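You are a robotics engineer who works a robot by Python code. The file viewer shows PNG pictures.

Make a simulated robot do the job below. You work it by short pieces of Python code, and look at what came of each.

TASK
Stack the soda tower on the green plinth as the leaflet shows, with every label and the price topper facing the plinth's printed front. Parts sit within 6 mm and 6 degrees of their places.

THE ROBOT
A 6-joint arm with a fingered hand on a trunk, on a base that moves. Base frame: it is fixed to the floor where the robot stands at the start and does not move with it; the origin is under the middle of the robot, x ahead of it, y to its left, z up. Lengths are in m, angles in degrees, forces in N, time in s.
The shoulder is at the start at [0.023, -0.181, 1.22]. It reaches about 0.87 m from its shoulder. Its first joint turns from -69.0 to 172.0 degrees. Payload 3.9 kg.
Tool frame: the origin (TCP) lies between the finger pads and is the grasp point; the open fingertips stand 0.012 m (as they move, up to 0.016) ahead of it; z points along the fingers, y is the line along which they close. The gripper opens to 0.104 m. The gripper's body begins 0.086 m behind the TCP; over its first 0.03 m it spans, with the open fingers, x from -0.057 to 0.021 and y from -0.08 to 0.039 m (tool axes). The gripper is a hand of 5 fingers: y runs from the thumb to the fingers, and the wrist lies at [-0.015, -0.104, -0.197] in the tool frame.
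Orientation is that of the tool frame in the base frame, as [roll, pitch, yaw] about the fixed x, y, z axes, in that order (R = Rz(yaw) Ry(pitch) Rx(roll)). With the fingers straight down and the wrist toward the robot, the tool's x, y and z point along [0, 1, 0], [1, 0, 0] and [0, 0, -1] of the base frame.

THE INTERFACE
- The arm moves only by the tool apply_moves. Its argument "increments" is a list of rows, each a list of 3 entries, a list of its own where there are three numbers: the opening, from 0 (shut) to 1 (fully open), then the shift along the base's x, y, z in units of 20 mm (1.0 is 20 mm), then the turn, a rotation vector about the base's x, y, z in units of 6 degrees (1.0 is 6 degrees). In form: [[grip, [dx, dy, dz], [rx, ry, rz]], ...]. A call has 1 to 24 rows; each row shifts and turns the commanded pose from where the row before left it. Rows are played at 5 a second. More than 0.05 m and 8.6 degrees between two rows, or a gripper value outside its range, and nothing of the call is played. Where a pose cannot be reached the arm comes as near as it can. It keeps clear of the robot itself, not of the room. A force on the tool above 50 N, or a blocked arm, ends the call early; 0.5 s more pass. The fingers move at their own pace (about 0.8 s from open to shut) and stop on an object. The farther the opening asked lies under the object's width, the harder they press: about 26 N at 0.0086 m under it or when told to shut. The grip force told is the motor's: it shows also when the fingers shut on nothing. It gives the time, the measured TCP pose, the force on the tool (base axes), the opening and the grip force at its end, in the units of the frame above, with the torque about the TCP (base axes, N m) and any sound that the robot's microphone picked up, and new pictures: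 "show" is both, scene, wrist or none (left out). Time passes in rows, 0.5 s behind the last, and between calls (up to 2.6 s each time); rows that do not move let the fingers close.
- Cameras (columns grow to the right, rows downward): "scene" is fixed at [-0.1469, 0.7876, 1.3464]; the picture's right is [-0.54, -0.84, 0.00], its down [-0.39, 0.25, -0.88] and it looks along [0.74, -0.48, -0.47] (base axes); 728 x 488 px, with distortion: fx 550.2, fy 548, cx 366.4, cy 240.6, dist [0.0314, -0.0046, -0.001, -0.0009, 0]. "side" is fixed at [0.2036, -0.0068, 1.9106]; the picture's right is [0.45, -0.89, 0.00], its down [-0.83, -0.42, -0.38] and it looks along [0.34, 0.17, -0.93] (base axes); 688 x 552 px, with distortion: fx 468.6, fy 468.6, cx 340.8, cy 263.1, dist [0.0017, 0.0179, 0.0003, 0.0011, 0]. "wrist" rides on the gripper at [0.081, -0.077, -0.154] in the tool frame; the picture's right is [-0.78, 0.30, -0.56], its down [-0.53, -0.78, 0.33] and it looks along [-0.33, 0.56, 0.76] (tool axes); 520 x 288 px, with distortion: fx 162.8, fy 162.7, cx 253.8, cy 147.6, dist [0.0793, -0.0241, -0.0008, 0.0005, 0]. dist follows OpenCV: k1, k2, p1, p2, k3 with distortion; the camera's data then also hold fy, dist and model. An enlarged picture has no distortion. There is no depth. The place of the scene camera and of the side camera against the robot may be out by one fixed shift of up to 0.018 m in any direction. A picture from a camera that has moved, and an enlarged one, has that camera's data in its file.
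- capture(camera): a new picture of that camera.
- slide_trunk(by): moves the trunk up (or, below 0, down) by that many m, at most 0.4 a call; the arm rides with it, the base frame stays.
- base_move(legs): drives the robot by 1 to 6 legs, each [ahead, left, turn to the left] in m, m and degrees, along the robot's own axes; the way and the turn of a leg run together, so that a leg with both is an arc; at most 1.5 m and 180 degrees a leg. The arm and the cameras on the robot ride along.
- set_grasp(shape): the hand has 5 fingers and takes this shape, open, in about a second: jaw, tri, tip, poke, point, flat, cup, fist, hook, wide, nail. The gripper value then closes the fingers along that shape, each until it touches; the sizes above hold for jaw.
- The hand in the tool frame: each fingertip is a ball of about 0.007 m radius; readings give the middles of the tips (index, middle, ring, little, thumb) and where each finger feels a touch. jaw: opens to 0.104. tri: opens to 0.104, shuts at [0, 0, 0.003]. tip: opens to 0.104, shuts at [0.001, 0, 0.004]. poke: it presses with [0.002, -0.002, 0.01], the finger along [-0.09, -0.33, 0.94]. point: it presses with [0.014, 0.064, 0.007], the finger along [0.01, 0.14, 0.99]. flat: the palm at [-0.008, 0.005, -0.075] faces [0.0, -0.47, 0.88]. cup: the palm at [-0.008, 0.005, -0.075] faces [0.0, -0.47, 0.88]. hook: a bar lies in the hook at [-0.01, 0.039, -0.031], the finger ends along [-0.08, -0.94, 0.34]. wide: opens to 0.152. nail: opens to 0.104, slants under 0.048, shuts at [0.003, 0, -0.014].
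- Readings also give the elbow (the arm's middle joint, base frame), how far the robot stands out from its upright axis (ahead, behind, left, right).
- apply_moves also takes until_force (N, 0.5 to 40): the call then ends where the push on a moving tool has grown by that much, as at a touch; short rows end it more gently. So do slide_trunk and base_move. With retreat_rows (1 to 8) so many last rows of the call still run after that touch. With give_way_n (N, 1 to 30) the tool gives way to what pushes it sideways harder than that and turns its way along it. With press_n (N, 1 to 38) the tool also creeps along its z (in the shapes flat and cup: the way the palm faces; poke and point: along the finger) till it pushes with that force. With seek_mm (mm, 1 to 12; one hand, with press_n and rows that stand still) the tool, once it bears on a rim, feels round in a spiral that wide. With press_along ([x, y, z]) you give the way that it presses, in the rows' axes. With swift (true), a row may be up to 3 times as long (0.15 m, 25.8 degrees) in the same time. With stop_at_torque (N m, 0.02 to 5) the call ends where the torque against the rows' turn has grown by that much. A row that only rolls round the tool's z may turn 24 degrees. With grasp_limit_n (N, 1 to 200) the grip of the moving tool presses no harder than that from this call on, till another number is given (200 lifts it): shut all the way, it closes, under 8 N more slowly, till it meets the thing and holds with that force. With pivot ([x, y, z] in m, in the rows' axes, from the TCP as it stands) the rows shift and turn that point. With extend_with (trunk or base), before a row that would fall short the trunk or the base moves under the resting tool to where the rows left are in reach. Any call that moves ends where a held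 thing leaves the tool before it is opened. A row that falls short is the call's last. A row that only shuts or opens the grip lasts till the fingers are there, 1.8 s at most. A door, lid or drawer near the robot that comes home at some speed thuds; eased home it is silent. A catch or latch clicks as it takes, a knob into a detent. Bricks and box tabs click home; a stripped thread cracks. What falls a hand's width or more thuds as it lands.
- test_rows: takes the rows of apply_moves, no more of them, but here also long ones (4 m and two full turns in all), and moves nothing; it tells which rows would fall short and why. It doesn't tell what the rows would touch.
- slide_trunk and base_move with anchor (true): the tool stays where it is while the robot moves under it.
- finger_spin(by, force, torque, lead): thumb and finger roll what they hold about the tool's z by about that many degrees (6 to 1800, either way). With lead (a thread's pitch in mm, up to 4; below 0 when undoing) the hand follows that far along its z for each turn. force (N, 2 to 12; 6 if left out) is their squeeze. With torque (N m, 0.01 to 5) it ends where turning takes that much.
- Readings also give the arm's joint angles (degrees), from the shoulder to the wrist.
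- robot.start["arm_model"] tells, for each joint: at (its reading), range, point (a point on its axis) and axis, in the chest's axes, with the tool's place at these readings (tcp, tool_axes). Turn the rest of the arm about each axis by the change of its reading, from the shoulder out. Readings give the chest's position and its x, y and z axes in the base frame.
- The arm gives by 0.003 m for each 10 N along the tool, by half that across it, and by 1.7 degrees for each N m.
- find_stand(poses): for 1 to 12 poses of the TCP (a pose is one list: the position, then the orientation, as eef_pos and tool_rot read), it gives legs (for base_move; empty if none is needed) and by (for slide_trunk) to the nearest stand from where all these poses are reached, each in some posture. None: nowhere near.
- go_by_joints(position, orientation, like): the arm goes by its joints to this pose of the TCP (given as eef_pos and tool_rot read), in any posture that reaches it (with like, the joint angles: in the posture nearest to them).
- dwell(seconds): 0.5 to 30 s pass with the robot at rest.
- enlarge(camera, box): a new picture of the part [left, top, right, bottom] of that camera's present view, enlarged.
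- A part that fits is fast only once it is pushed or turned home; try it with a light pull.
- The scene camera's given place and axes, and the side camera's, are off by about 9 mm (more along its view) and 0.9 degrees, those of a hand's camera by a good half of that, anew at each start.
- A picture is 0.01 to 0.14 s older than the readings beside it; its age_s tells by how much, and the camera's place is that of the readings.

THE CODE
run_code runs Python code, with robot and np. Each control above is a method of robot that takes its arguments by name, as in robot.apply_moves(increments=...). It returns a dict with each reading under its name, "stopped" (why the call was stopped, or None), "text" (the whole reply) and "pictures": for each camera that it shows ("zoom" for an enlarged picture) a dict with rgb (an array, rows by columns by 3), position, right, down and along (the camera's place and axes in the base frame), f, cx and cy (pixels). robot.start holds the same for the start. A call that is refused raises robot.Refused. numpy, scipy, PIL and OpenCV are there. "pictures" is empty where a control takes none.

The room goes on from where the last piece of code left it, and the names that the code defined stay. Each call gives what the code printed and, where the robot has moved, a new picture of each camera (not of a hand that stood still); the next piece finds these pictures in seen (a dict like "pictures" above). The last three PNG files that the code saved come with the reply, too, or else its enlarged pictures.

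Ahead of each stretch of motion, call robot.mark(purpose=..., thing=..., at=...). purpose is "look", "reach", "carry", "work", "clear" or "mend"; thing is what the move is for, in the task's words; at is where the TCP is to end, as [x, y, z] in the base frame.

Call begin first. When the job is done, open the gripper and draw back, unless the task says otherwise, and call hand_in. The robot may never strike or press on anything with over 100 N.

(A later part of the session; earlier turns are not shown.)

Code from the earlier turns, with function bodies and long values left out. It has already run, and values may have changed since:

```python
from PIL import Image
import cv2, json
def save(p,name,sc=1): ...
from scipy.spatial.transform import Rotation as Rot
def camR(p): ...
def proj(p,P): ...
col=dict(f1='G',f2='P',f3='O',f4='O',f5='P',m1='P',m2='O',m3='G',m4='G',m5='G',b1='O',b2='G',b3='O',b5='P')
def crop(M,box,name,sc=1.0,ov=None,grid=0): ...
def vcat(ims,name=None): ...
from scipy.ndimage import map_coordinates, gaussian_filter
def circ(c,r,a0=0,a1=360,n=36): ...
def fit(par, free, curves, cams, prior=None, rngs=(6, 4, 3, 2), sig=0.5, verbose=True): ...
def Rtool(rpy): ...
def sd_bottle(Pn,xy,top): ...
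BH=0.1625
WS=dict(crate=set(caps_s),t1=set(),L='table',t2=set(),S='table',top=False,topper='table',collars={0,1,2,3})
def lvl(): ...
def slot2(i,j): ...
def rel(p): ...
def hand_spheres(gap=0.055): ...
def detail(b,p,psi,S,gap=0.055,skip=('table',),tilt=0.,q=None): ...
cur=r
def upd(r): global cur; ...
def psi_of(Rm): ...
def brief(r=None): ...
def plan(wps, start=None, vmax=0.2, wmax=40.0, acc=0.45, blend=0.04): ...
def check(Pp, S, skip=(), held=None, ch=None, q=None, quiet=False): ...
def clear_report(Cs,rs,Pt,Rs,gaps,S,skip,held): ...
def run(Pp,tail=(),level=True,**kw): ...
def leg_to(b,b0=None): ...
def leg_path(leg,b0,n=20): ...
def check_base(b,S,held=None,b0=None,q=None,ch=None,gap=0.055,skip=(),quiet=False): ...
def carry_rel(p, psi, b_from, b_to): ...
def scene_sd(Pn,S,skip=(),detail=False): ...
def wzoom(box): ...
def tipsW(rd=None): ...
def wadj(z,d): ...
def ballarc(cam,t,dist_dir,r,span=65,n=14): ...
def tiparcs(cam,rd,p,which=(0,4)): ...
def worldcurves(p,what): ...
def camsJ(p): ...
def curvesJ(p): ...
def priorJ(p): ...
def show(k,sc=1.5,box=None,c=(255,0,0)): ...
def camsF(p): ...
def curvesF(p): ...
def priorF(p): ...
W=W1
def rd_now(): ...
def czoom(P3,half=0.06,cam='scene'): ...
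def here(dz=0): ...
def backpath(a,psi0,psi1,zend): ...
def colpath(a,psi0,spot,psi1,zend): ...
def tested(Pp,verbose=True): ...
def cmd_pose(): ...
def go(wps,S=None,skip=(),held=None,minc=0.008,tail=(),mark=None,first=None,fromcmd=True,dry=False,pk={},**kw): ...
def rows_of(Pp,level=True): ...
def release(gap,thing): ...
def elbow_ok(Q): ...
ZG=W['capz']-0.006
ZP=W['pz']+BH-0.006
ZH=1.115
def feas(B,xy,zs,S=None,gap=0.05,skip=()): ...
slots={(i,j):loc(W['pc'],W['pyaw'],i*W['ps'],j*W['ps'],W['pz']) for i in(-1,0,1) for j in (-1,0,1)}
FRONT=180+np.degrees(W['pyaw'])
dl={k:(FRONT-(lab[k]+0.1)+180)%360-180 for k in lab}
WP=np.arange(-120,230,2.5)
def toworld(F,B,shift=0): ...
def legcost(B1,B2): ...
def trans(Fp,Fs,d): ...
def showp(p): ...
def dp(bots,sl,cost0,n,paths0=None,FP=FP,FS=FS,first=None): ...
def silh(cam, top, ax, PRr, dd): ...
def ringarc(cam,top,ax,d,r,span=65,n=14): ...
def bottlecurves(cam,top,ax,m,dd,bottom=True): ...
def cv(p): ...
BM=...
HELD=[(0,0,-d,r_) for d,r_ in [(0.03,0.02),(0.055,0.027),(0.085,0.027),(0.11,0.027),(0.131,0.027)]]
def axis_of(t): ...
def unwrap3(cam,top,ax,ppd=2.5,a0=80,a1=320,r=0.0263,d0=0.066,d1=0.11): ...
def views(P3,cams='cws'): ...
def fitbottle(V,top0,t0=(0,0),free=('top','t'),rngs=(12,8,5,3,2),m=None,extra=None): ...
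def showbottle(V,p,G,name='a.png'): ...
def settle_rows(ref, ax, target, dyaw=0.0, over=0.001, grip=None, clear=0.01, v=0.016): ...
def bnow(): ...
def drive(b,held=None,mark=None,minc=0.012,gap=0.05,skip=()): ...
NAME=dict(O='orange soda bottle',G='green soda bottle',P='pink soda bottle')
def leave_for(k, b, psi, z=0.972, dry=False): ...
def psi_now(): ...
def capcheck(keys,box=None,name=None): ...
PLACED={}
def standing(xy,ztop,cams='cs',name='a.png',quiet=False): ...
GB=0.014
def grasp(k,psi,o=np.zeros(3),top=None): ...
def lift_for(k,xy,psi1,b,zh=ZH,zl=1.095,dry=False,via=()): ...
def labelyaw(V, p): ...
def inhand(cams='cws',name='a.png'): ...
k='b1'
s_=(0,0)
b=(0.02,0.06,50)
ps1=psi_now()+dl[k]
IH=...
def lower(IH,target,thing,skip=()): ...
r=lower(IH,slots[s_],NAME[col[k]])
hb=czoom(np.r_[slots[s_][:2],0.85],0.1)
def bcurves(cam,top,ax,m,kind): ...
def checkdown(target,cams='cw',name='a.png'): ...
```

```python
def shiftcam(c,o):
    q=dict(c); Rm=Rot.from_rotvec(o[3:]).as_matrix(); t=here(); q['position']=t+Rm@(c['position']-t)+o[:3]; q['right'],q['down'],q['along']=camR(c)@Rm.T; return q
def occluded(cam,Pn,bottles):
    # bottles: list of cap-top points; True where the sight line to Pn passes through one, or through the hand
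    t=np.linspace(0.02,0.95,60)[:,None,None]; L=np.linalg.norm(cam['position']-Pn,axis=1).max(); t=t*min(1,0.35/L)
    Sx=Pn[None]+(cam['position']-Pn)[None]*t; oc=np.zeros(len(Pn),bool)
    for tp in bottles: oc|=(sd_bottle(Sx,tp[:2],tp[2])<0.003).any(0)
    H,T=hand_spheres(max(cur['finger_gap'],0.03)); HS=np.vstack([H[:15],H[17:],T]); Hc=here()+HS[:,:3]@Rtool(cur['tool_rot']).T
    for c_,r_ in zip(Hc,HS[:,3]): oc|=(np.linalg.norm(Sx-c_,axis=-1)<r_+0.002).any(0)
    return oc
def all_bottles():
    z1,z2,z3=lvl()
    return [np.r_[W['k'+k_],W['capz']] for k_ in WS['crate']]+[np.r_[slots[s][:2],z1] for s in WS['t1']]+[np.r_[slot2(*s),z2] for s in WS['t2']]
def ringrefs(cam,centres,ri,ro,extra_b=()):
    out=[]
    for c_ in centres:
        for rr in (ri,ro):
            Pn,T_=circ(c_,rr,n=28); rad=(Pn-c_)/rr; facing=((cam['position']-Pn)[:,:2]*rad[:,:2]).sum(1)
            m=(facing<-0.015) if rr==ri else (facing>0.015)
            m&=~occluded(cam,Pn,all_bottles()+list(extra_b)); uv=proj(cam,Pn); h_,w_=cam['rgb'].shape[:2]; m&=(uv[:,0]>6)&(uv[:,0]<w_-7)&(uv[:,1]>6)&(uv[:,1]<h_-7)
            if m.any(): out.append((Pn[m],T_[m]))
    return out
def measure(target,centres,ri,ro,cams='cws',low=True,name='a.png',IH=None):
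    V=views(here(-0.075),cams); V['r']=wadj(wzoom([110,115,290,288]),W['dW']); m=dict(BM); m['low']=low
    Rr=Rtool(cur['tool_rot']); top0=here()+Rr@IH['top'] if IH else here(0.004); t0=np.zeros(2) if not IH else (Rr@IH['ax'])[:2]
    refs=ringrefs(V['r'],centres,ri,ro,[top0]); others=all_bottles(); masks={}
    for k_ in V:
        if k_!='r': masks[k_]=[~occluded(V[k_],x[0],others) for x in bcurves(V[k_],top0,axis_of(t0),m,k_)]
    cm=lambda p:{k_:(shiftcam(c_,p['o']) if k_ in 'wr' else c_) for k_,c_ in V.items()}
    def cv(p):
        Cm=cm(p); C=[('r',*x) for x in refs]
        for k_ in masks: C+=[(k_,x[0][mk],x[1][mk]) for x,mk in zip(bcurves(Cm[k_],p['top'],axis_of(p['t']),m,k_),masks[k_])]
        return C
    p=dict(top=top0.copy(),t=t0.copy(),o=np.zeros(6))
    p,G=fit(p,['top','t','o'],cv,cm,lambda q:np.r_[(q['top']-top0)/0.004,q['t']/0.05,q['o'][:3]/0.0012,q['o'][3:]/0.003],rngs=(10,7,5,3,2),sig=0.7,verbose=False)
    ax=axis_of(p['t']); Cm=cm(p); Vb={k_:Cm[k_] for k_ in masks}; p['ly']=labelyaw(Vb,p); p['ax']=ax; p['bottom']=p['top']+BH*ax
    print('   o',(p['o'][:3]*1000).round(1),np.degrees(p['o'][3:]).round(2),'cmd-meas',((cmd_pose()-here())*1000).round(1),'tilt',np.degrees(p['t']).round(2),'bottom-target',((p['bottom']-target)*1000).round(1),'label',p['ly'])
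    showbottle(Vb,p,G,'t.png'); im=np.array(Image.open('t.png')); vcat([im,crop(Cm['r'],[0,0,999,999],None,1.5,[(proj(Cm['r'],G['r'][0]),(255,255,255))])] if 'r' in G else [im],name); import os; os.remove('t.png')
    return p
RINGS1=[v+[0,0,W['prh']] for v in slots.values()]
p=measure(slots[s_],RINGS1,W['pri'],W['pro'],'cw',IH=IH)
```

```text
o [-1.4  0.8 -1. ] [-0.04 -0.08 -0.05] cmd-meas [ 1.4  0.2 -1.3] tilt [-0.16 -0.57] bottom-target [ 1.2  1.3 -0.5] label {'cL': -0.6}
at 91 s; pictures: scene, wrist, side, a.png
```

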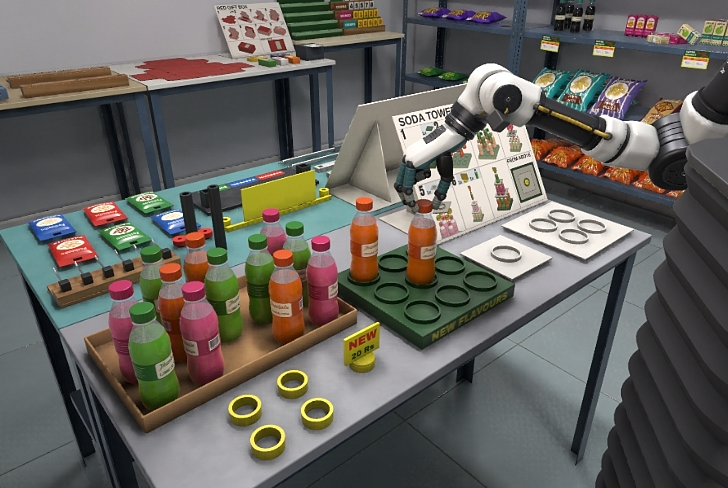

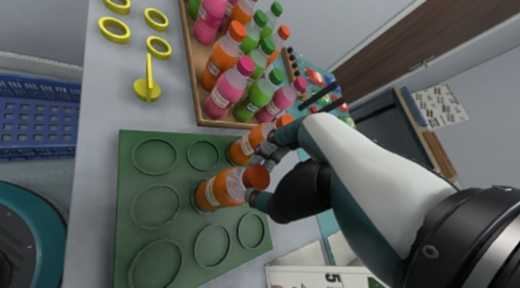

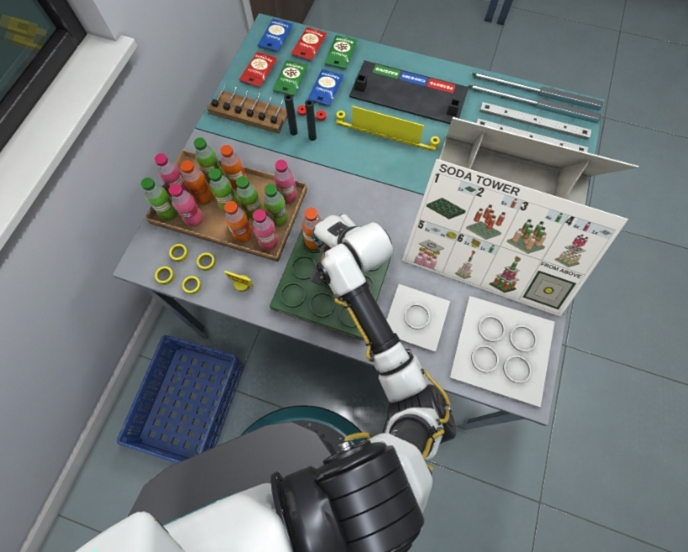

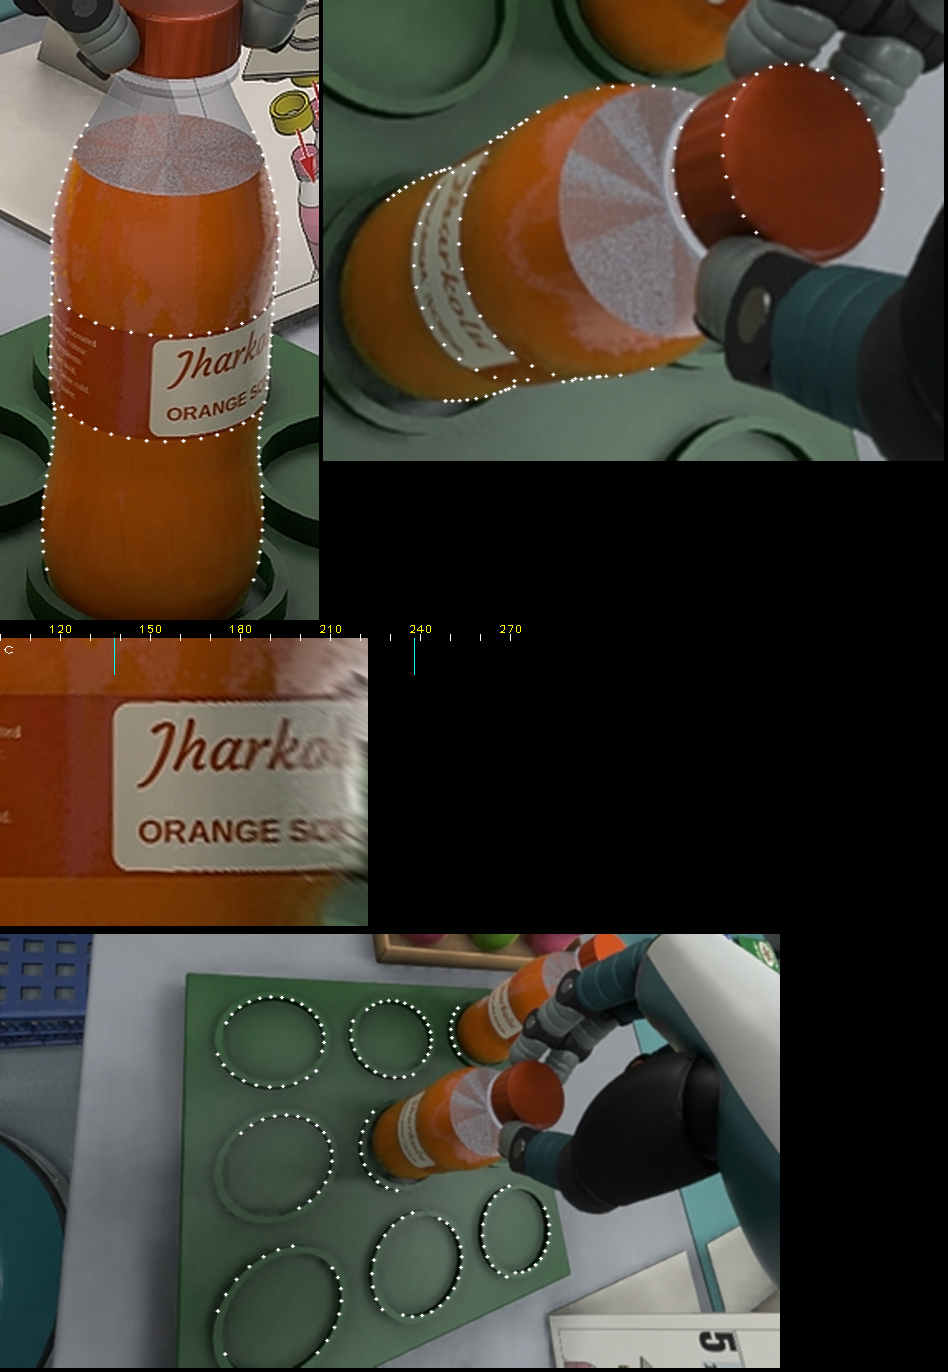

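```python
WS['t1']=WS['t1']|{(0,0)}
def quick(k,s_,b=None):
    b=np.array([list(bnow() if b is None else b)+[0.005]]); fp=feas(b,W['k'+k],(ZG,1.0,1.095))[0]; return fp,b
def bestpsi(k,xy,bA,bB,zs=(ZP,1.02,ZH),d=None,S=None):
    d=dl[k] if d is None else d
    A_=np.array([list(bA)[:3]+[0.005]]);B_=np.array([list(bB)[:3]+[0.005]])
    m=np.minimum(toworld(feas(A_,W['k'+k],(ZG,1.0,1.095),S),A_)[0],toworld(feas(B_,xy,zs,S),B_,d)[0]); print(k,'psi0',WP[m.argmax()],'score',m.max().round(1),'range',WP[m>m.max()-5][[0,-1]]); return WP[m.argmax()]
k='f4'; s_=(-1,-1); ps0=bestpsi(k,slots[s_][:2],bnow(),bnow())
def leave_grasp(k,psi,z=0.978,dry=False):
    h=here(); tgt=np.r_[W['k'+k],W['capz']-0.0045]
    wp=[dict(p=[h[0],h[1],max(z,h[2]+0.04)],psi=psi_now(),b=0.015),dict(p=np.r_[tgt[:2],z],psi=psi,b=0.03),dict(p=tgt+[0,0,0.025],psi=psi,b=0.005),dict(p=tgt,psi=psi,v=0.07)]
    return go(wp,first=0.046,skip=[k],tail=[GB],mark=('reach',NAME[col[k]]),dry=dry,minc=0.005)
r=leave_grasp(k,ps0)
PLACED[(0,0)]=standing(slots[(0,0)][:2],W['pz']+BH,'c')
def carry_same(k,xy,psi1,zh=ZH,zl=1.095,zend=None,via=(),dry=False):
    WS['crate']=WS['crate']-{k}; h=here(); ps=psi_now()
    wp=[dict(p=[h[0],h[1],zl],psi=ps+np.clip(psi1-ps,-25,25)*0.6,b=0.012)]+list(via)+[dict(p=np.r_[xy,zh],psi=psi1,b=0.02),dict(p=np.r_[xy,ZP+0.017 if zend is None else zend],psi=psi1)]
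    return go(wp,held=HELD,mark=('carry',NAME[col[k]]),pk=dict(acc=0.35),dry=dry)
if r: carry_same(k,slots[s_][:2],psi_now()+dl[k],dry=True)
```

```text
f4 psi0 70.0 score 16.6 range [65.  77.5]
  rows 15 IK True qmargin 18 dq/row 10 qend [47, -5, 44, 9, -56, -20] {'arm': (0.018, (0, 0), 0, 31), 'tips': (0.003, (0, 0), 0, 2)}
t 97.4 tcp [0.5662, 0.4838, 0.9105] rot [179.9, 0.4, 160.0] psi 70.0 F [0.2, 0.5, -0.5] gap 0.0213 gf 23.4 q [46.3, -5.2, 0.0, 45.8, 7.9, -56.7, -20.2] base [0.0215, 0.0629, 49.5] ch [0.0075, 0.0422, 1.3463]  
    ['touch: [[0.0077, 0.0143, 0.0038], [-0.0072, 0.0141, 0.0037], -, -, [-0.0007, -0.0142, 0.0014]]', "joints allow a turn about the tool's z of: [70.0, -20.0]"]
   target [ 0.5652  0.4824  0.9108 70.    ] err [ 0.001   0.0014 -0.0003]
standing [0.5584 0.2096 0.9429] off mm [-1.   3.1  0.9]
  rows 23 IK True qmargin 4 dq/row 14 qend [-2, 53, 110, 88, -86, -67] {'arm': (0.029, 'f5', 0, 31), 'tips': (0.03, 'f5', 1, 2), 'held': (0.019, 'm4', 7, 4)}
NOT RUN
at 97 s; pictures: scene, wrist, side, a.png
```

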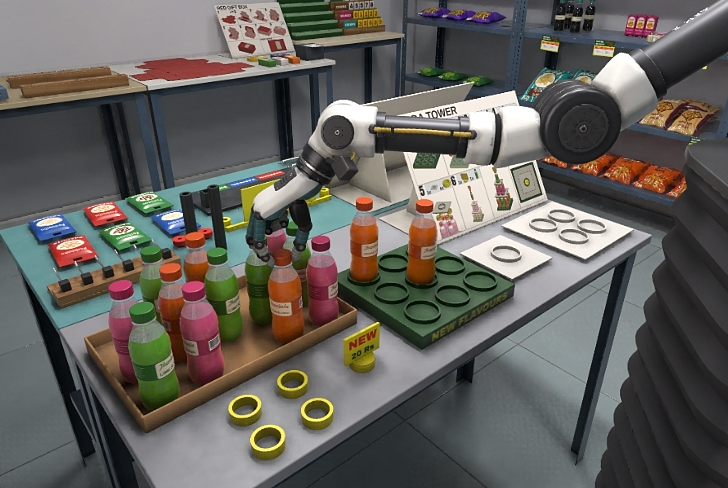

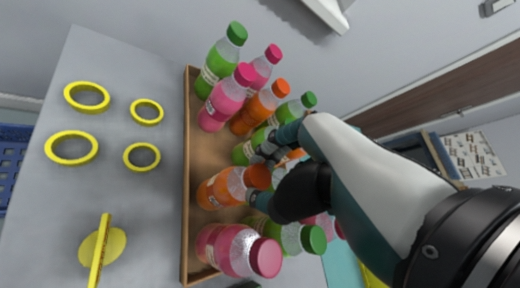

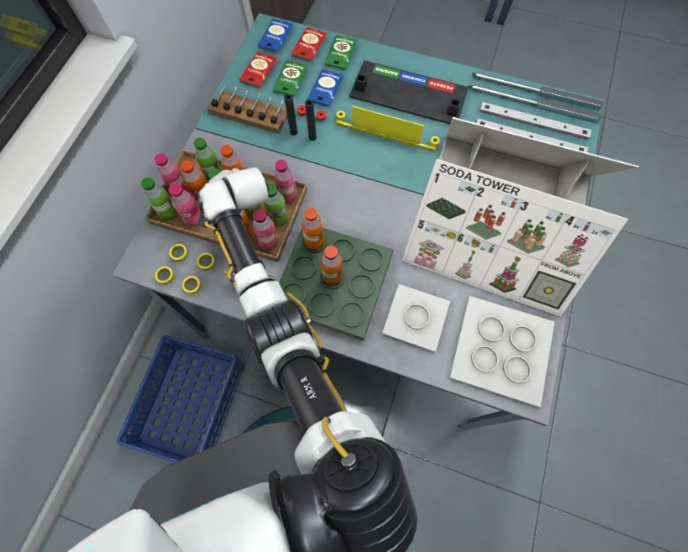

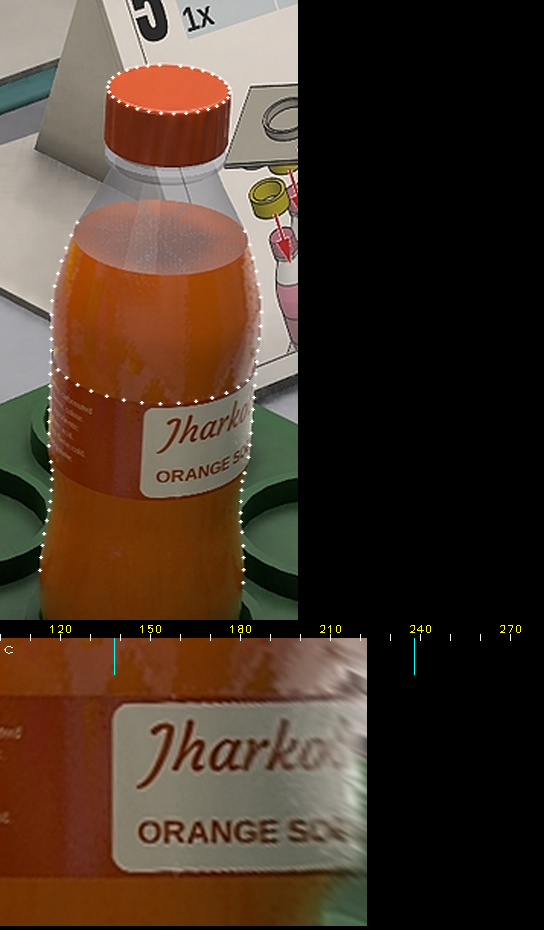

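```python
PLACED[(0,0)]=standing(slots[(0,0)][:2],W['pz']+BH,'cs',name=None)
ps=psi_now(); ps1=ps+dl[k]
via=[dict(p=[0.585,0.28,ZH],psi=ps+dl[k]*0.62,b=0.08)]
r=carry_same(k,slots[s_][:2],ps1,via=via,dry=True)
```

```text
standing [0.5604 0.2079 0.9418] off mm [ 1.   1.5 -0.3]
  rows 23 IK True qmargin 6 dq/row 13 qend [-2, 53, 110, 88, -86, -67] {'arm': (0.029, 'f5', 0, 31), 'tips': (0.03, 'f5', 1, 2), 'held': (0.015, (0, 0), 28, 4)}
NOT RUN
at 97 s; pictures: scene, wrist, side, 209_zoom.png, 210_zoom.png
```

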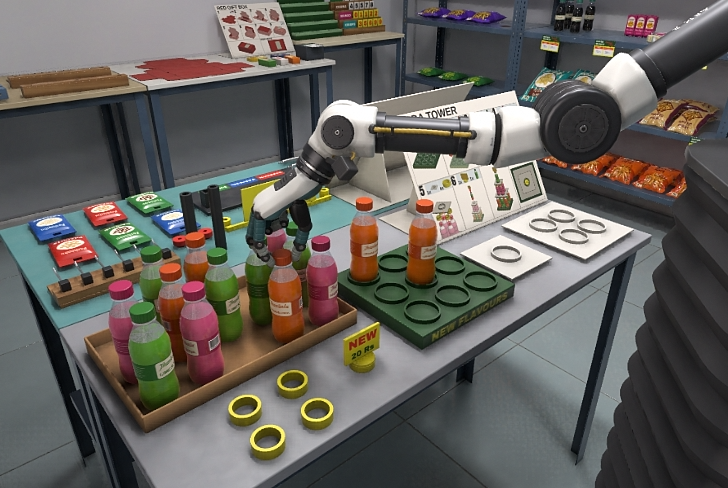

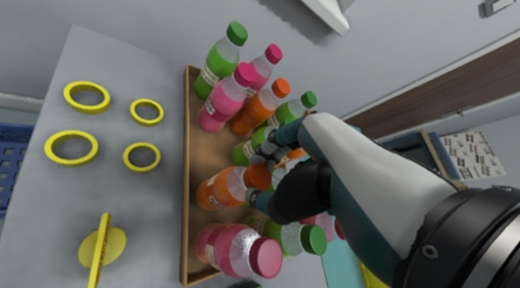

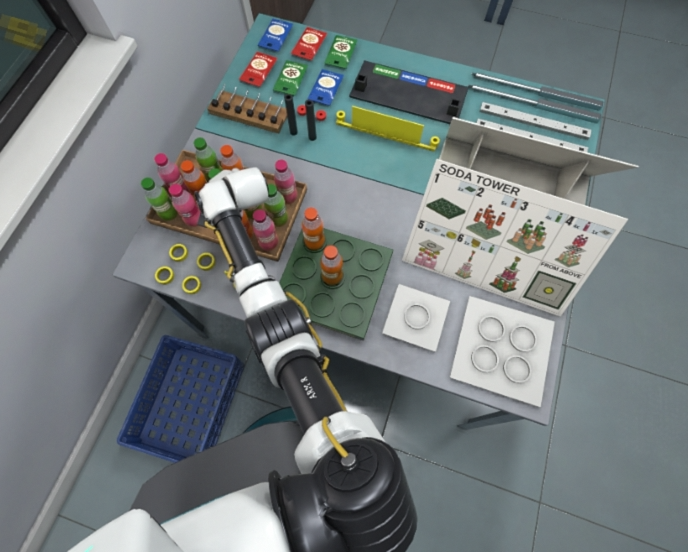

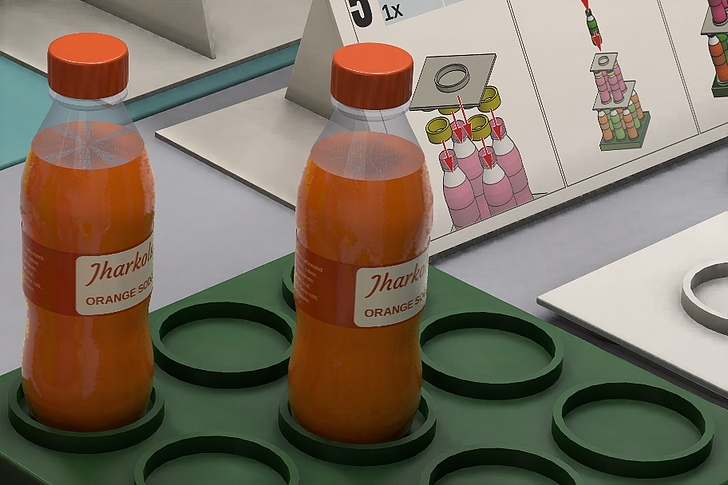

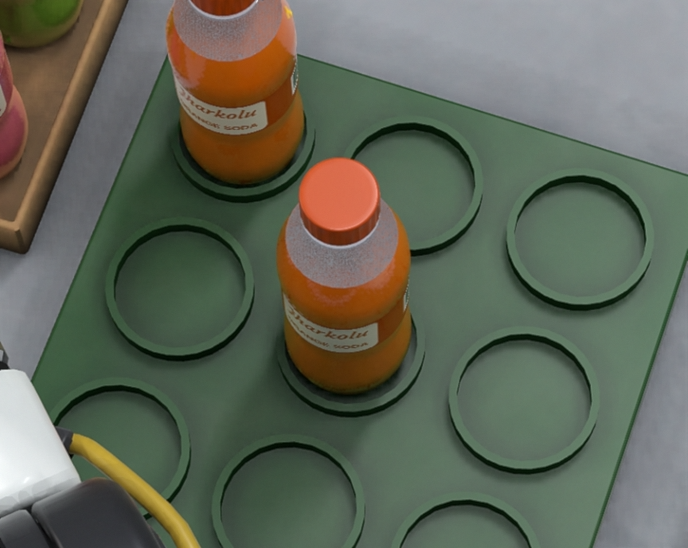

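```python
via=[dict(p=[0.51,0.40,1.092],psi=ps+dl[k]*0.45,b=0.04),dict(p=[0.472,0.225,1.005],psi=ps+dl[k]*0.85,b=0.05)]
r=carry_same(k,slots[s_][:2],ps1,zh=0.98,via=via)
def settle(p,target,thing,force=3.5):
    ye=np.mean(list(p['ly'].values())) if p['ly'] else 0.
    global_ref=p['bottom']-p['o'][:3]; tg=target-p['o'][:3]
    rows,end=settle_rows(global_ref,p['ax'],tg,-ye,over=0.0015)
    robot.mark(purpose='carry',thing=thing,at=end.tolist())
    r=upd(robot.apply_moves(increments=rows,until_force=force)); print('   settled: tcp',r['eef_pos'],'aim',end.round(4),'F',r['force'],'stop' if r['stopped'] else 'no stop'); return r
if r: p=measure(slots[s_],RINGS1,W['pri'],W['pro'],'cws',low=True)
```

```text
rows 20 IK True qmargin 6 dq/row 10 qend [-2, 53, 110, 88, -86, -67] {'arm': (0.029, 'f5', 0, 31), 'tips': (0.03, 'f5', 2, 2), 'held': (0.019, 'm4', 7, 4)}
t 102.4 tcp [0.4914, 0.117, 0.9536] rot [179.8, 0.2, -135.1] psi 134.9 F [0.0, 0.4, -3.5] gap 0.0219 gf 22.7 q [-1.6, 52.5, 0.0, 111.4, 87.8, -86.1, -65.8] base [0.0215, 0.0629, 49.5] ch [0.0061, 0.0378, 1.3458]  
    ['touch: [[0.0062, 0.0144, 0.0039], [-0.0064, 0.0145, 0.0033], -, -, [-0.0005, -0.0137, 0.0017]]', "joints allow a turn about the tool's z of: [140.0, -20.0]"]
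   target [  0.4931   0.1183   0.953  134.7652] err [-0.0017 -0.0013  0.0006]
   o [-2.5 -0.9 -0.9] [ 0.11 -0.3  -0.18] cmd-meas [ 0.9  0.9 -0.5] tilt [ 0.17 -0.53] bottom-target [-0.7 -4.2 17.1] label {'cL': -0.1, 'sL': 2.2, 'sR': 0.7}
at 102 s; pictures: scene, wrist, side, a.png
```

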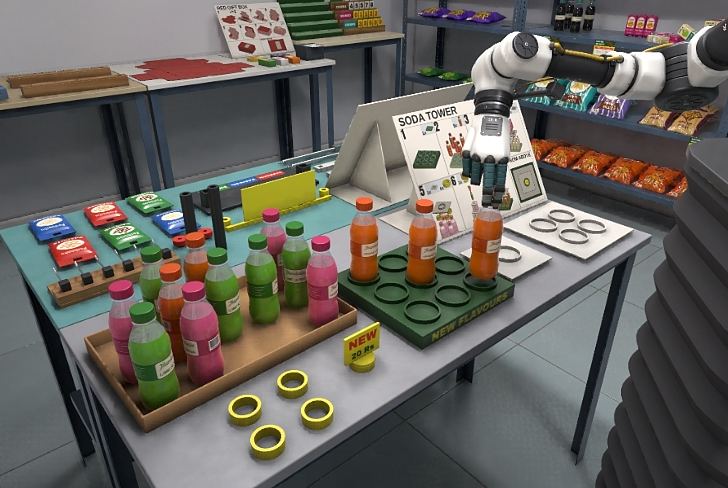

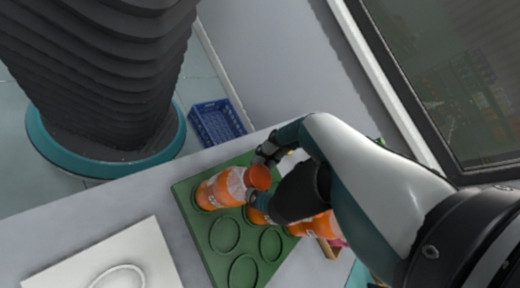

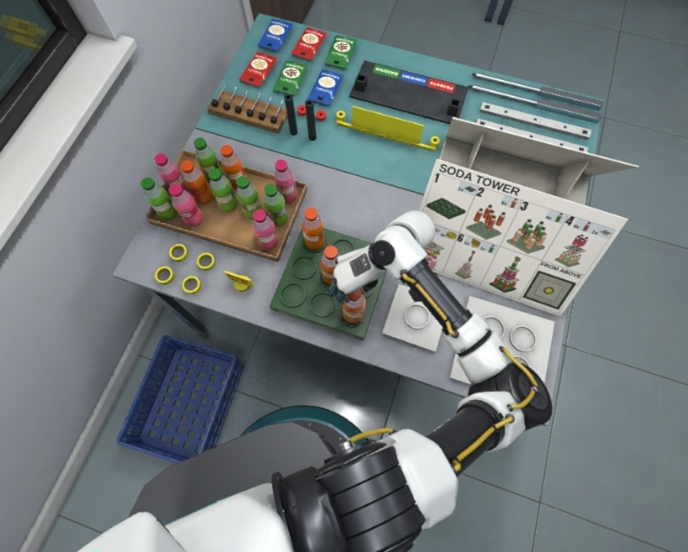

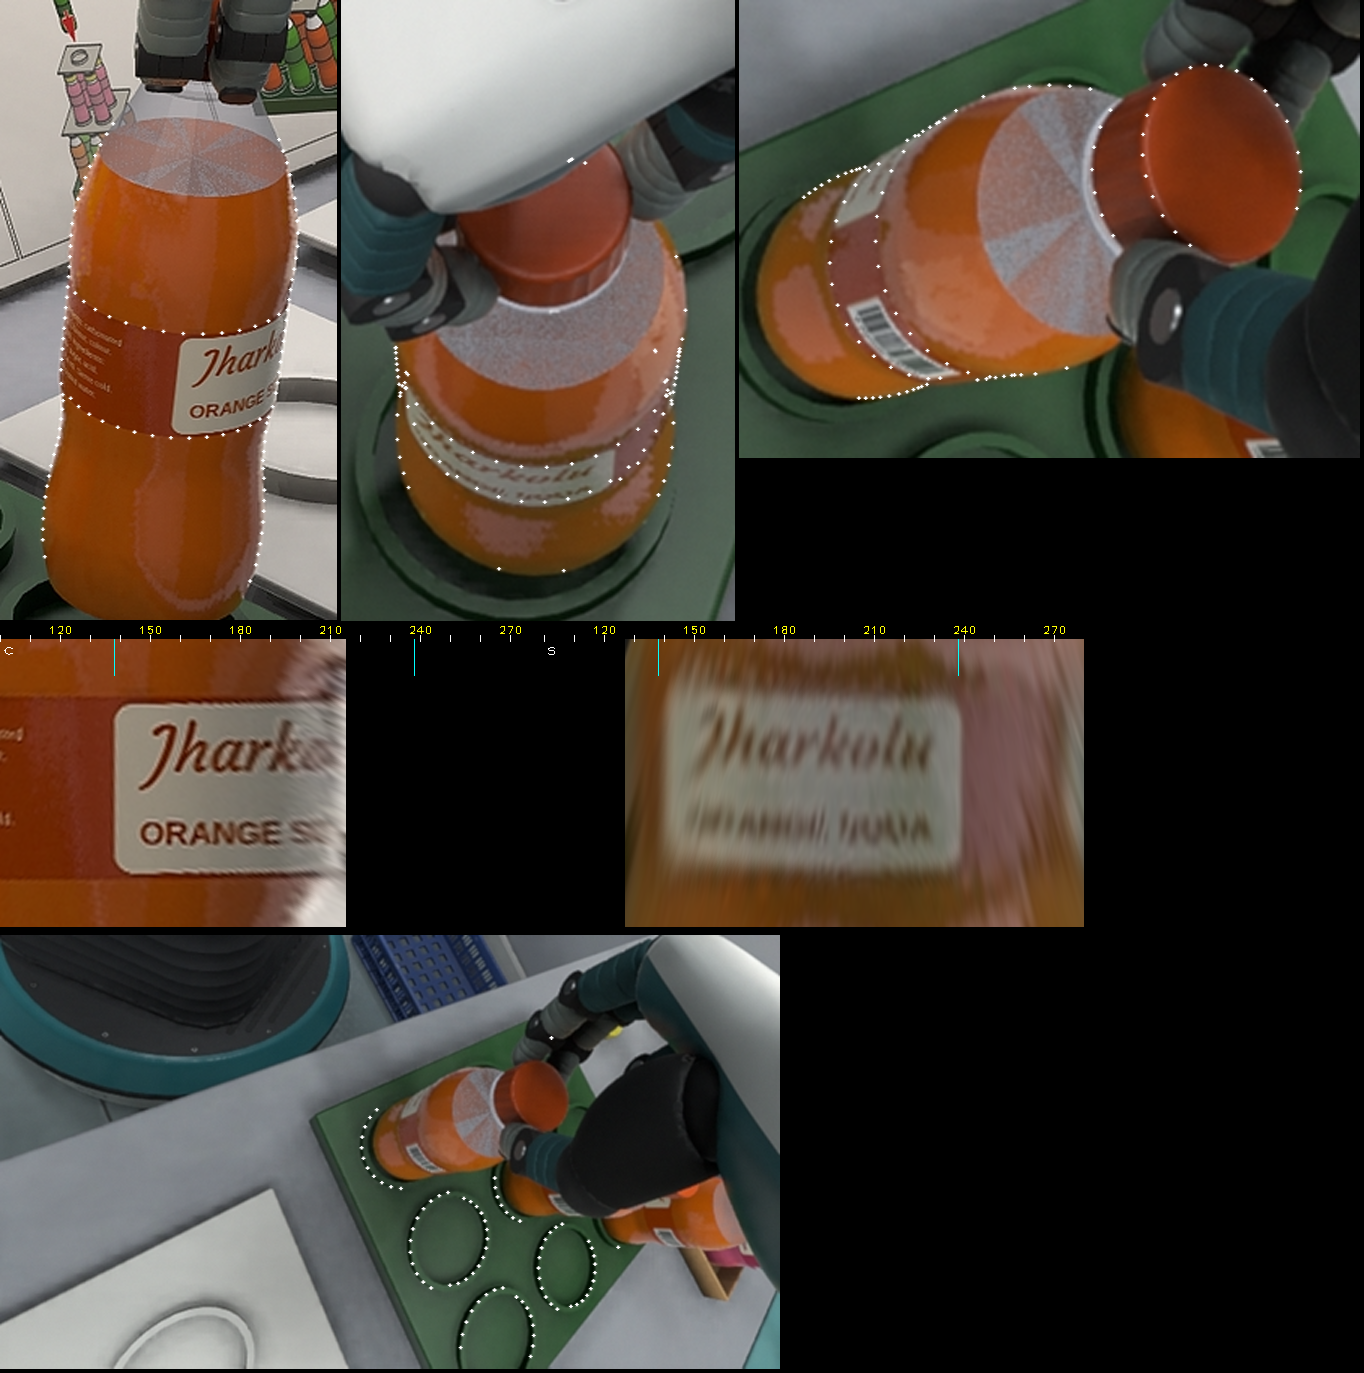

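```python
def shrink(name,sc):
    im=Image.open(name); im.resize((int(im.width*sc),int(im.height*sc)),Image.LANCZOS).save(name)
settle(p,slots[s_],NAME[col[k]])
p=measure(slots[s_],RINGS1,W['pri'],W['pro'],'cws'); shrink('a.png',0.55)
def isdown(p,target): 
    d=p['bottom']-target; return np.hypot(d[0],d[1])<0.0028 and d[2]<0.0015 and np.degrees(np.linalg.norm(p['t']))<2
if isdown(p,slots[s_]):
    WS['t1']=WS['t1']|{s_}; last=s_
    k='b3'; s_=(1,-1); bA=(0.10,0.135,65); bB=(0.02,0.115,50); ps0=bestpsi(k,slots[s_][:2],bA,bB)
    r=leave_for(k,bA,ps0,z=0.98)
    if r: r=drive(bA,mark=('reach',NAME[col[k]],np.r_[W['k'+k],0.98]))
```

```text
settled: tcp [0.4944, 0.1206, 0.9358] aim [0.4925 0.1198 0.935 ] F [-0.3, 0.3, -0.4] no stop
   o [-2.6 -0.6 -1.3] [ 0.09 -0.25 -0.04] cmd-meas [-0.7  0.3 -1.2] tilt [ 0.17 -0.13] bottom-target [ 1.1  0.4 -0.6] label {'cL': -0.8, 'sL': 0.9, 'sR': 0.4}
b3 psi0 40.0 score 17.1 range [32.5 40. ]
  rows 19 IK True qmargin 27 dq/row 8 qend [45, 9, 56, -6, -66, 21] {'arm': (0.016, (-1, -1), 0, 37), 'tips': (0.005, (-1, -1), 0, 2)}
t 108.8 tcp [0.7193, 0.3308, 0.9805] rot [179.9, 0.0, 114.2] psi 24.2 F [0.0, 0.5, 0.1] gap 0.0478 gf 0.0 q [44.1, 9.2, 0.0, 57.5, -6.6, -66.9, 21.8] base [0.0215, 0.0629, 49.5] ch [0.0066, 0.0407, 1.3467]  
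    ["joints allow a turn about the tool's z of: [50.0, -60.0]"]
   target [ 0.7179  0.331   0.98   24.5   ] err [ 0.0014 -0.0002  0.0005]
  base leg [ 0.103 -0.027 15.5  ] tcp end [0.697 0.58  0.984] {'arm': (0.071, (1, 1), 0, 31), 'tips': (0.054, (1, 1), 0, 2), 'base': 0.036}
t 110.7 tcp [0.7025, 0.5763, 0.9793] rot [179.8, 0.0, 129.4] psi 39.4 F [-1.4, -0.6, -0.9] gap 0.0478 gf 0.0 q [44.2, 9.0, 0.0, 57.3, -7.0, -66.7, 22.0] base [0.1032, 0.1345, 64.8] ch [0.0916, 0.1096, 1.3454]
at 111 s; pictures: scene, wrist, side, a.png
```

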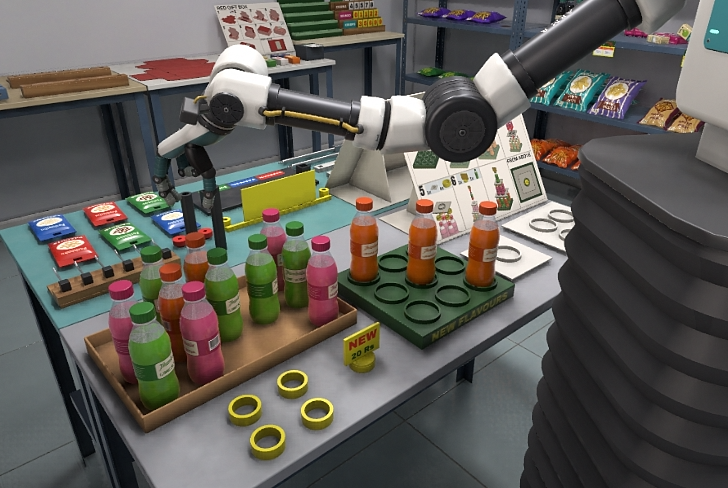

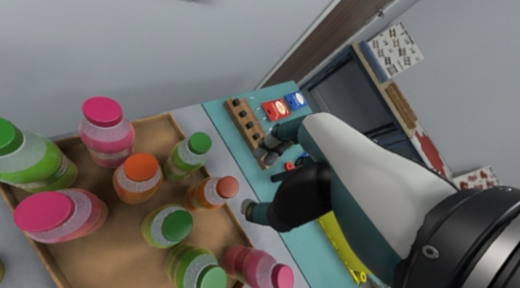

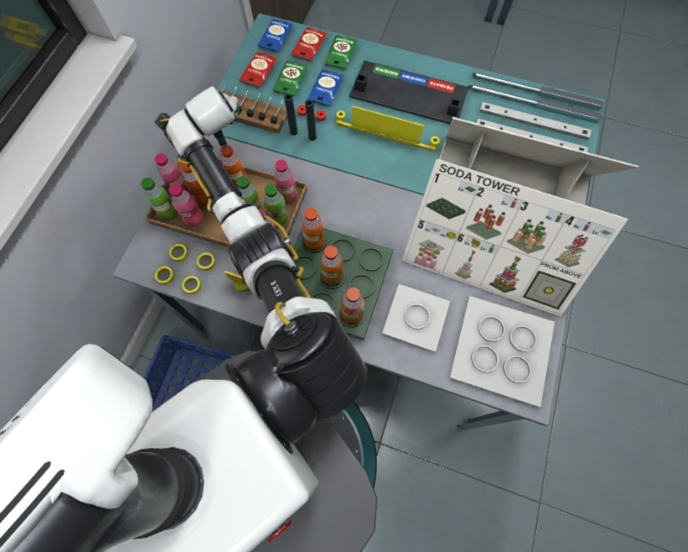

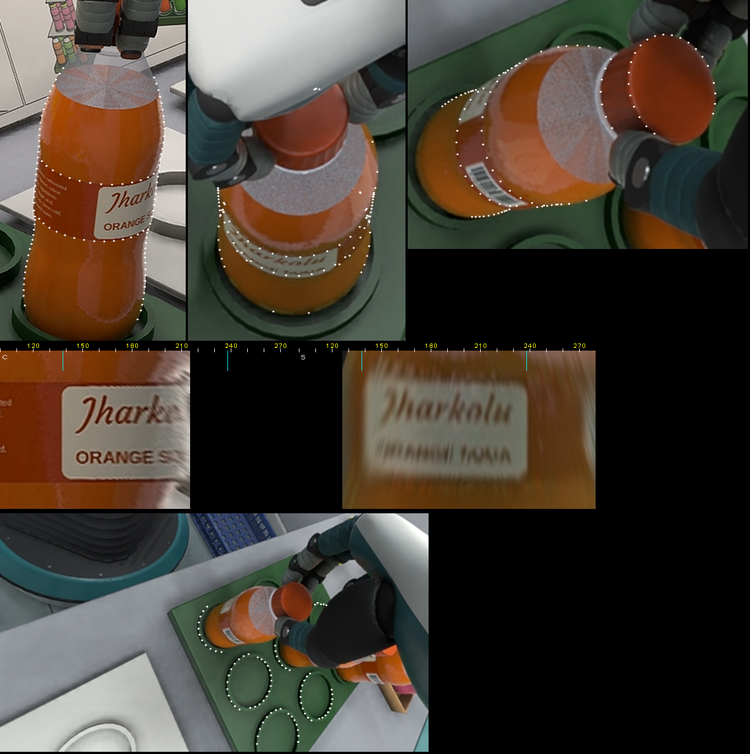

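```python
def hover(xy,psi,k,z=None):
    z=ZP+0.017 if z is None else z; h=here(); wp=[]
    if np.linalg.norm(np.array(xy)-h[:2])>0.004: wp.append(dict(p=np.r_[xy,h[2]-0.004],psi=psi,b=0.012))
    wp.append(dict(p=np.r_[xy,z],psi=psi))
    return go(wp,held=HELD,mark=('carry',NAME[col[k]]),pk=dict(acc=0.35))
def goodgrip(r): return r and not r['stopped'] and r['grip_force']>10 and 0.016<r['finger_gap']<0.028
o=capcheck(['b3','b2','m3','m2']); print('cap offset',o)
r=grasp(k,ps0,o); ps1=psi_now()+dl[k]
if goodgrip(r): r=lift_for(k,slots[s_][:2],ps1,bB)
if goodgrip(r): r=drive(bB,held=HELD,mark=('carry',NAME[col[k]],np.r_[slots[s_][:2],ZH]))
if goodgrip(r): r=hover(slots[s_][:2],ps1,k)
if goodgrip(r): p=measure(slots[s_],RINGS1,W['pri'],W['pro'],'cw'); shrink('a.png',0.7)
```

```text
cap offset [-0.0008  0.0004  0.001 ]
  rows 5 IK True qmargin 22 dq/row 4 qend [44, 8, 44, -8, -54, 24] {'arm': (0.027, 'm3', 10, 31), 'tips': (0.024, 'm3', 9, 2)}
t 114.0 tcp [0.6965, 0.5798, 0.9124] rot [179.6, 0.0, 129.9] psi 39.9 F [-0.6, -0.5, -1.0] gap 0.0226 gf 25.5 q [43.6, 7.9, 0.0, 45.3, -8.9, -54.3, 24.3] base [0.1031, 0.1344, 64.8] ch [0.0926, 0.1076, 1.3453]  
    ['touch: [[0.008, 0.0152, 0.0032], [-0.0056, 0.0153, 0.0034], -, -, [0.001, -0.0143, 0.0023]]', "joints allow a turn about the tool's z of: [40.0, -50.0]"]
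   target [ 0.6989  0.5797  0.9115 40.    ] err [-0.0024  0.0001  0.0009]
  rows 15 IK True qmargin 12 dq/row 15 qend [-1, 71, 122, 38, -86, 69] {'arm': (0.03, 'm3', 0, 31), 'tips': (0.029, 'm3', 1, 2), 'held': (0.018, 'm3', 7, 4)}
t 117.6 tcp [0.7027, 0.3199, 1.1164] rot [179.7, 0.4, 115.1] psi 25.1 F [-1.0, -0.1, -2.2] gap 0.0222 gf 24.8 q [1.8, 66.8, 0.0, 122.7, 35.9, -89.9, 66.1] base [0.1031, 0.1345, 64.8] ch [0.0919, 0.1058, 1.3471]  
    ['touch: [[0.0081, 0.0143, 0.0033], [-0.006, 0.0148, 0.0032], -, -, [0.0012, -0.0137, 0.002]]', "joints allow a turn about the tool's z of: [20.0, 0.0]"]
   target [ 0.7035  0.319   1.115  25.0646] err [-0.0008  0.0009  0.0014]
  base leg [ -0.061   0.06  -14.8  ] tcp end [0.643 0.141 1.12 ] {'arm': (0.195, (1, 1), 2, 31), 'tips': (0.168, (1, 1), 2, 2), 'held': (0.042, (1, 1), 4, 4), 'base': 0.037}
t 119.6 tcp [0.646, 0.1392, 1.1164] rot [179.7, -0.1, 100.2] psi 10.2 F [-0.5, 0.3, -2.7] gap 0.0222 gf 24.8 q [0.5, 68.8, 0.0, 122.8, 37.0, -88.1, 67.7] base [0.0165, 0.1123, 49.8] ch [0.001, 0.0883, 1.3454]  
    ['touch: [[0.0077, 0.0144, 0.0033], [-0.0071, 0.0151, 0.0033], -, -, [0.001, -0.0138, 0.0017]]']
  rows 7 IK True qmargin 23 dq/row 6 qend [-2, 39, 106, 12, -76, 51] {'arm': (0.073, (0, 0), 14, 31), 'tips': (0.072, (0, 0), 14, 2), 'held': (0.056, (0, 0), 8, 4)}
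t 121.5 tcp [0.6467, 0.1372, 0.9536] rot [179.7, -0.1, 100.2] psi 10.2 F [-0.3, 0.1, -2.2] gap 0.0222 gf 25.0 q [-3.2, 40.2, 0.0, 107.4, 11.6, -76.3, 52.0] base [0.0167, 0.1123, 49.8] ch [0.001, 0.0886, 1.3454]  
    ['touch: [[0.0075, 0.015, 0.0027], [-0.0067, 0.0151, 0.0032], -, -, [-0.0005, -0.0141, 0.0016]]', "joints allow a turn about the tool's z of: [80.0, -130.0]"]
   target [ 0.6476  0.1402  0.953  10.2646] err [-0.0009 -0.003   0.0006]
   o [ 1.2 -0.  -1.5] [ 0.03 -0.16  0.01] cmd-meas [ 1.2  2.8 -0.7] tilt [-0.92  0.53] bottom-target [-0.4 -2.6 14.2] label {}
at 122 s; pictures: scene, wrist, side, a.png
```

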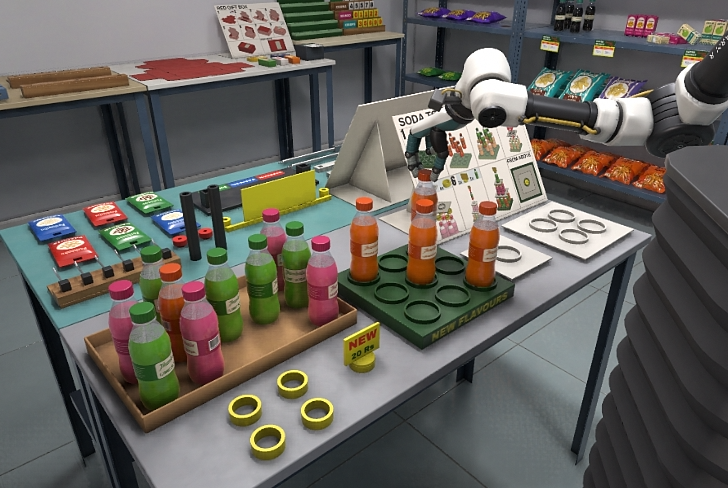

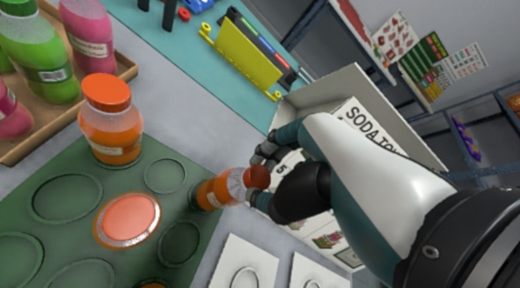

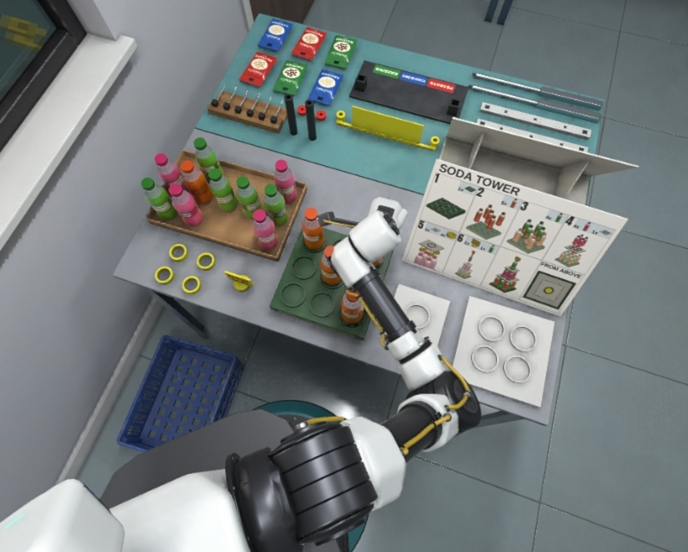

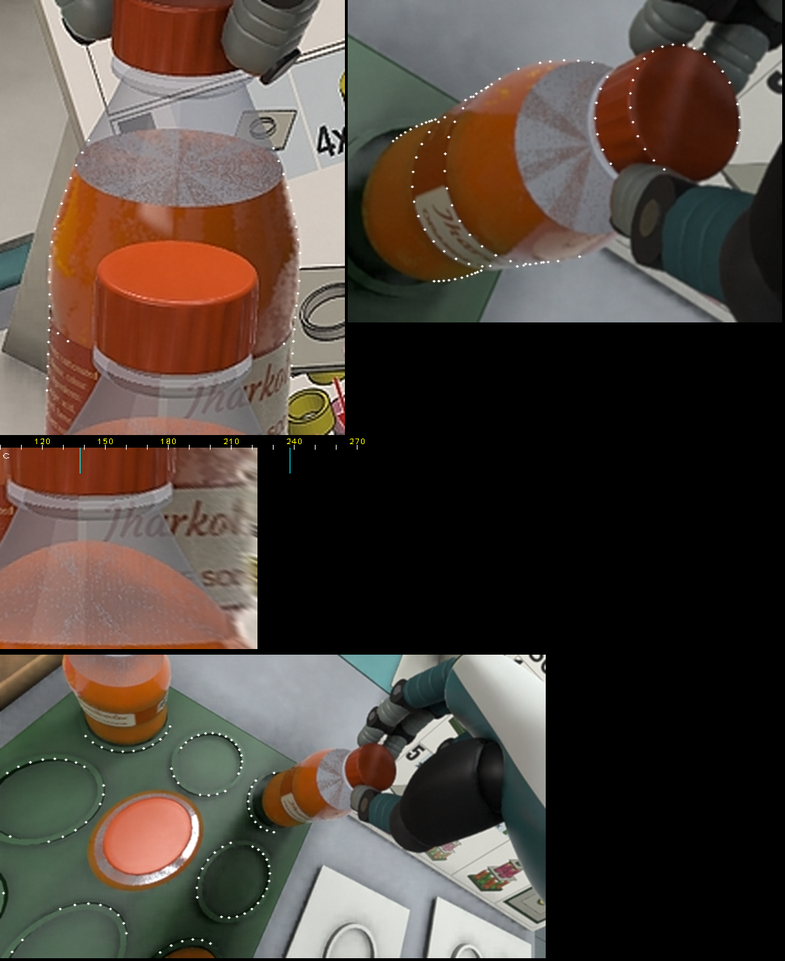

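```python
def labelyaw(V,p,others=None):
    ax=axis_of(p['t']); out={}; others=all_bottles() if others is None else others
    for k_,c_ in V.items():
        u=unwrap3(c_,p['top'],ax,4,100,340,d0=0.0885,d1=0.0905).astype(float).min(2).mean(0); g_=gaussian_filter(u,1.5,order=1); a_=100+np.arange(len(u))/4
        vis=cv2.erode((u>0).astype(np.uint8)[None],np.ones((1,61),np.uint8))[0]>0
        for nm,sg,off in (('L',1,50),('R',-1,-50)):
            e=p['top']+0.0895*ax+0.0275*np.array([np.cos(np.radians(FRONT-off)),np.sin(np.radians(FRONT-off)),0])
            if occluded(c_,e[None],others)[0]: continue
            m=vis&(np.abs(a_+off-FRONT)<12)
            if m.sum()>70:
                i=np.argmax(np.where(m,sg*g_,-9))
                if sg*g_[i]>1.8: out[k_+nm]=round(float(a_[i]+off-FRONT),1)
    return out
p=measure(slots[s_],RINGS1,W['pri'],W['pro'],'cw',low=False); shrink('a.png',0.7)
```

```text
o [ 1.2 -0.1 -1.7] [ 0.05 -0.15  0.  ] cmd-meas [ 1.2  2.8 -0.7] tilt [-0.64  0.34] bottom-target [ 0.1 -2.9 14.4] label {'wL': -0.8}
at 122 s; pictures: scene, wrist, side, a.png
```

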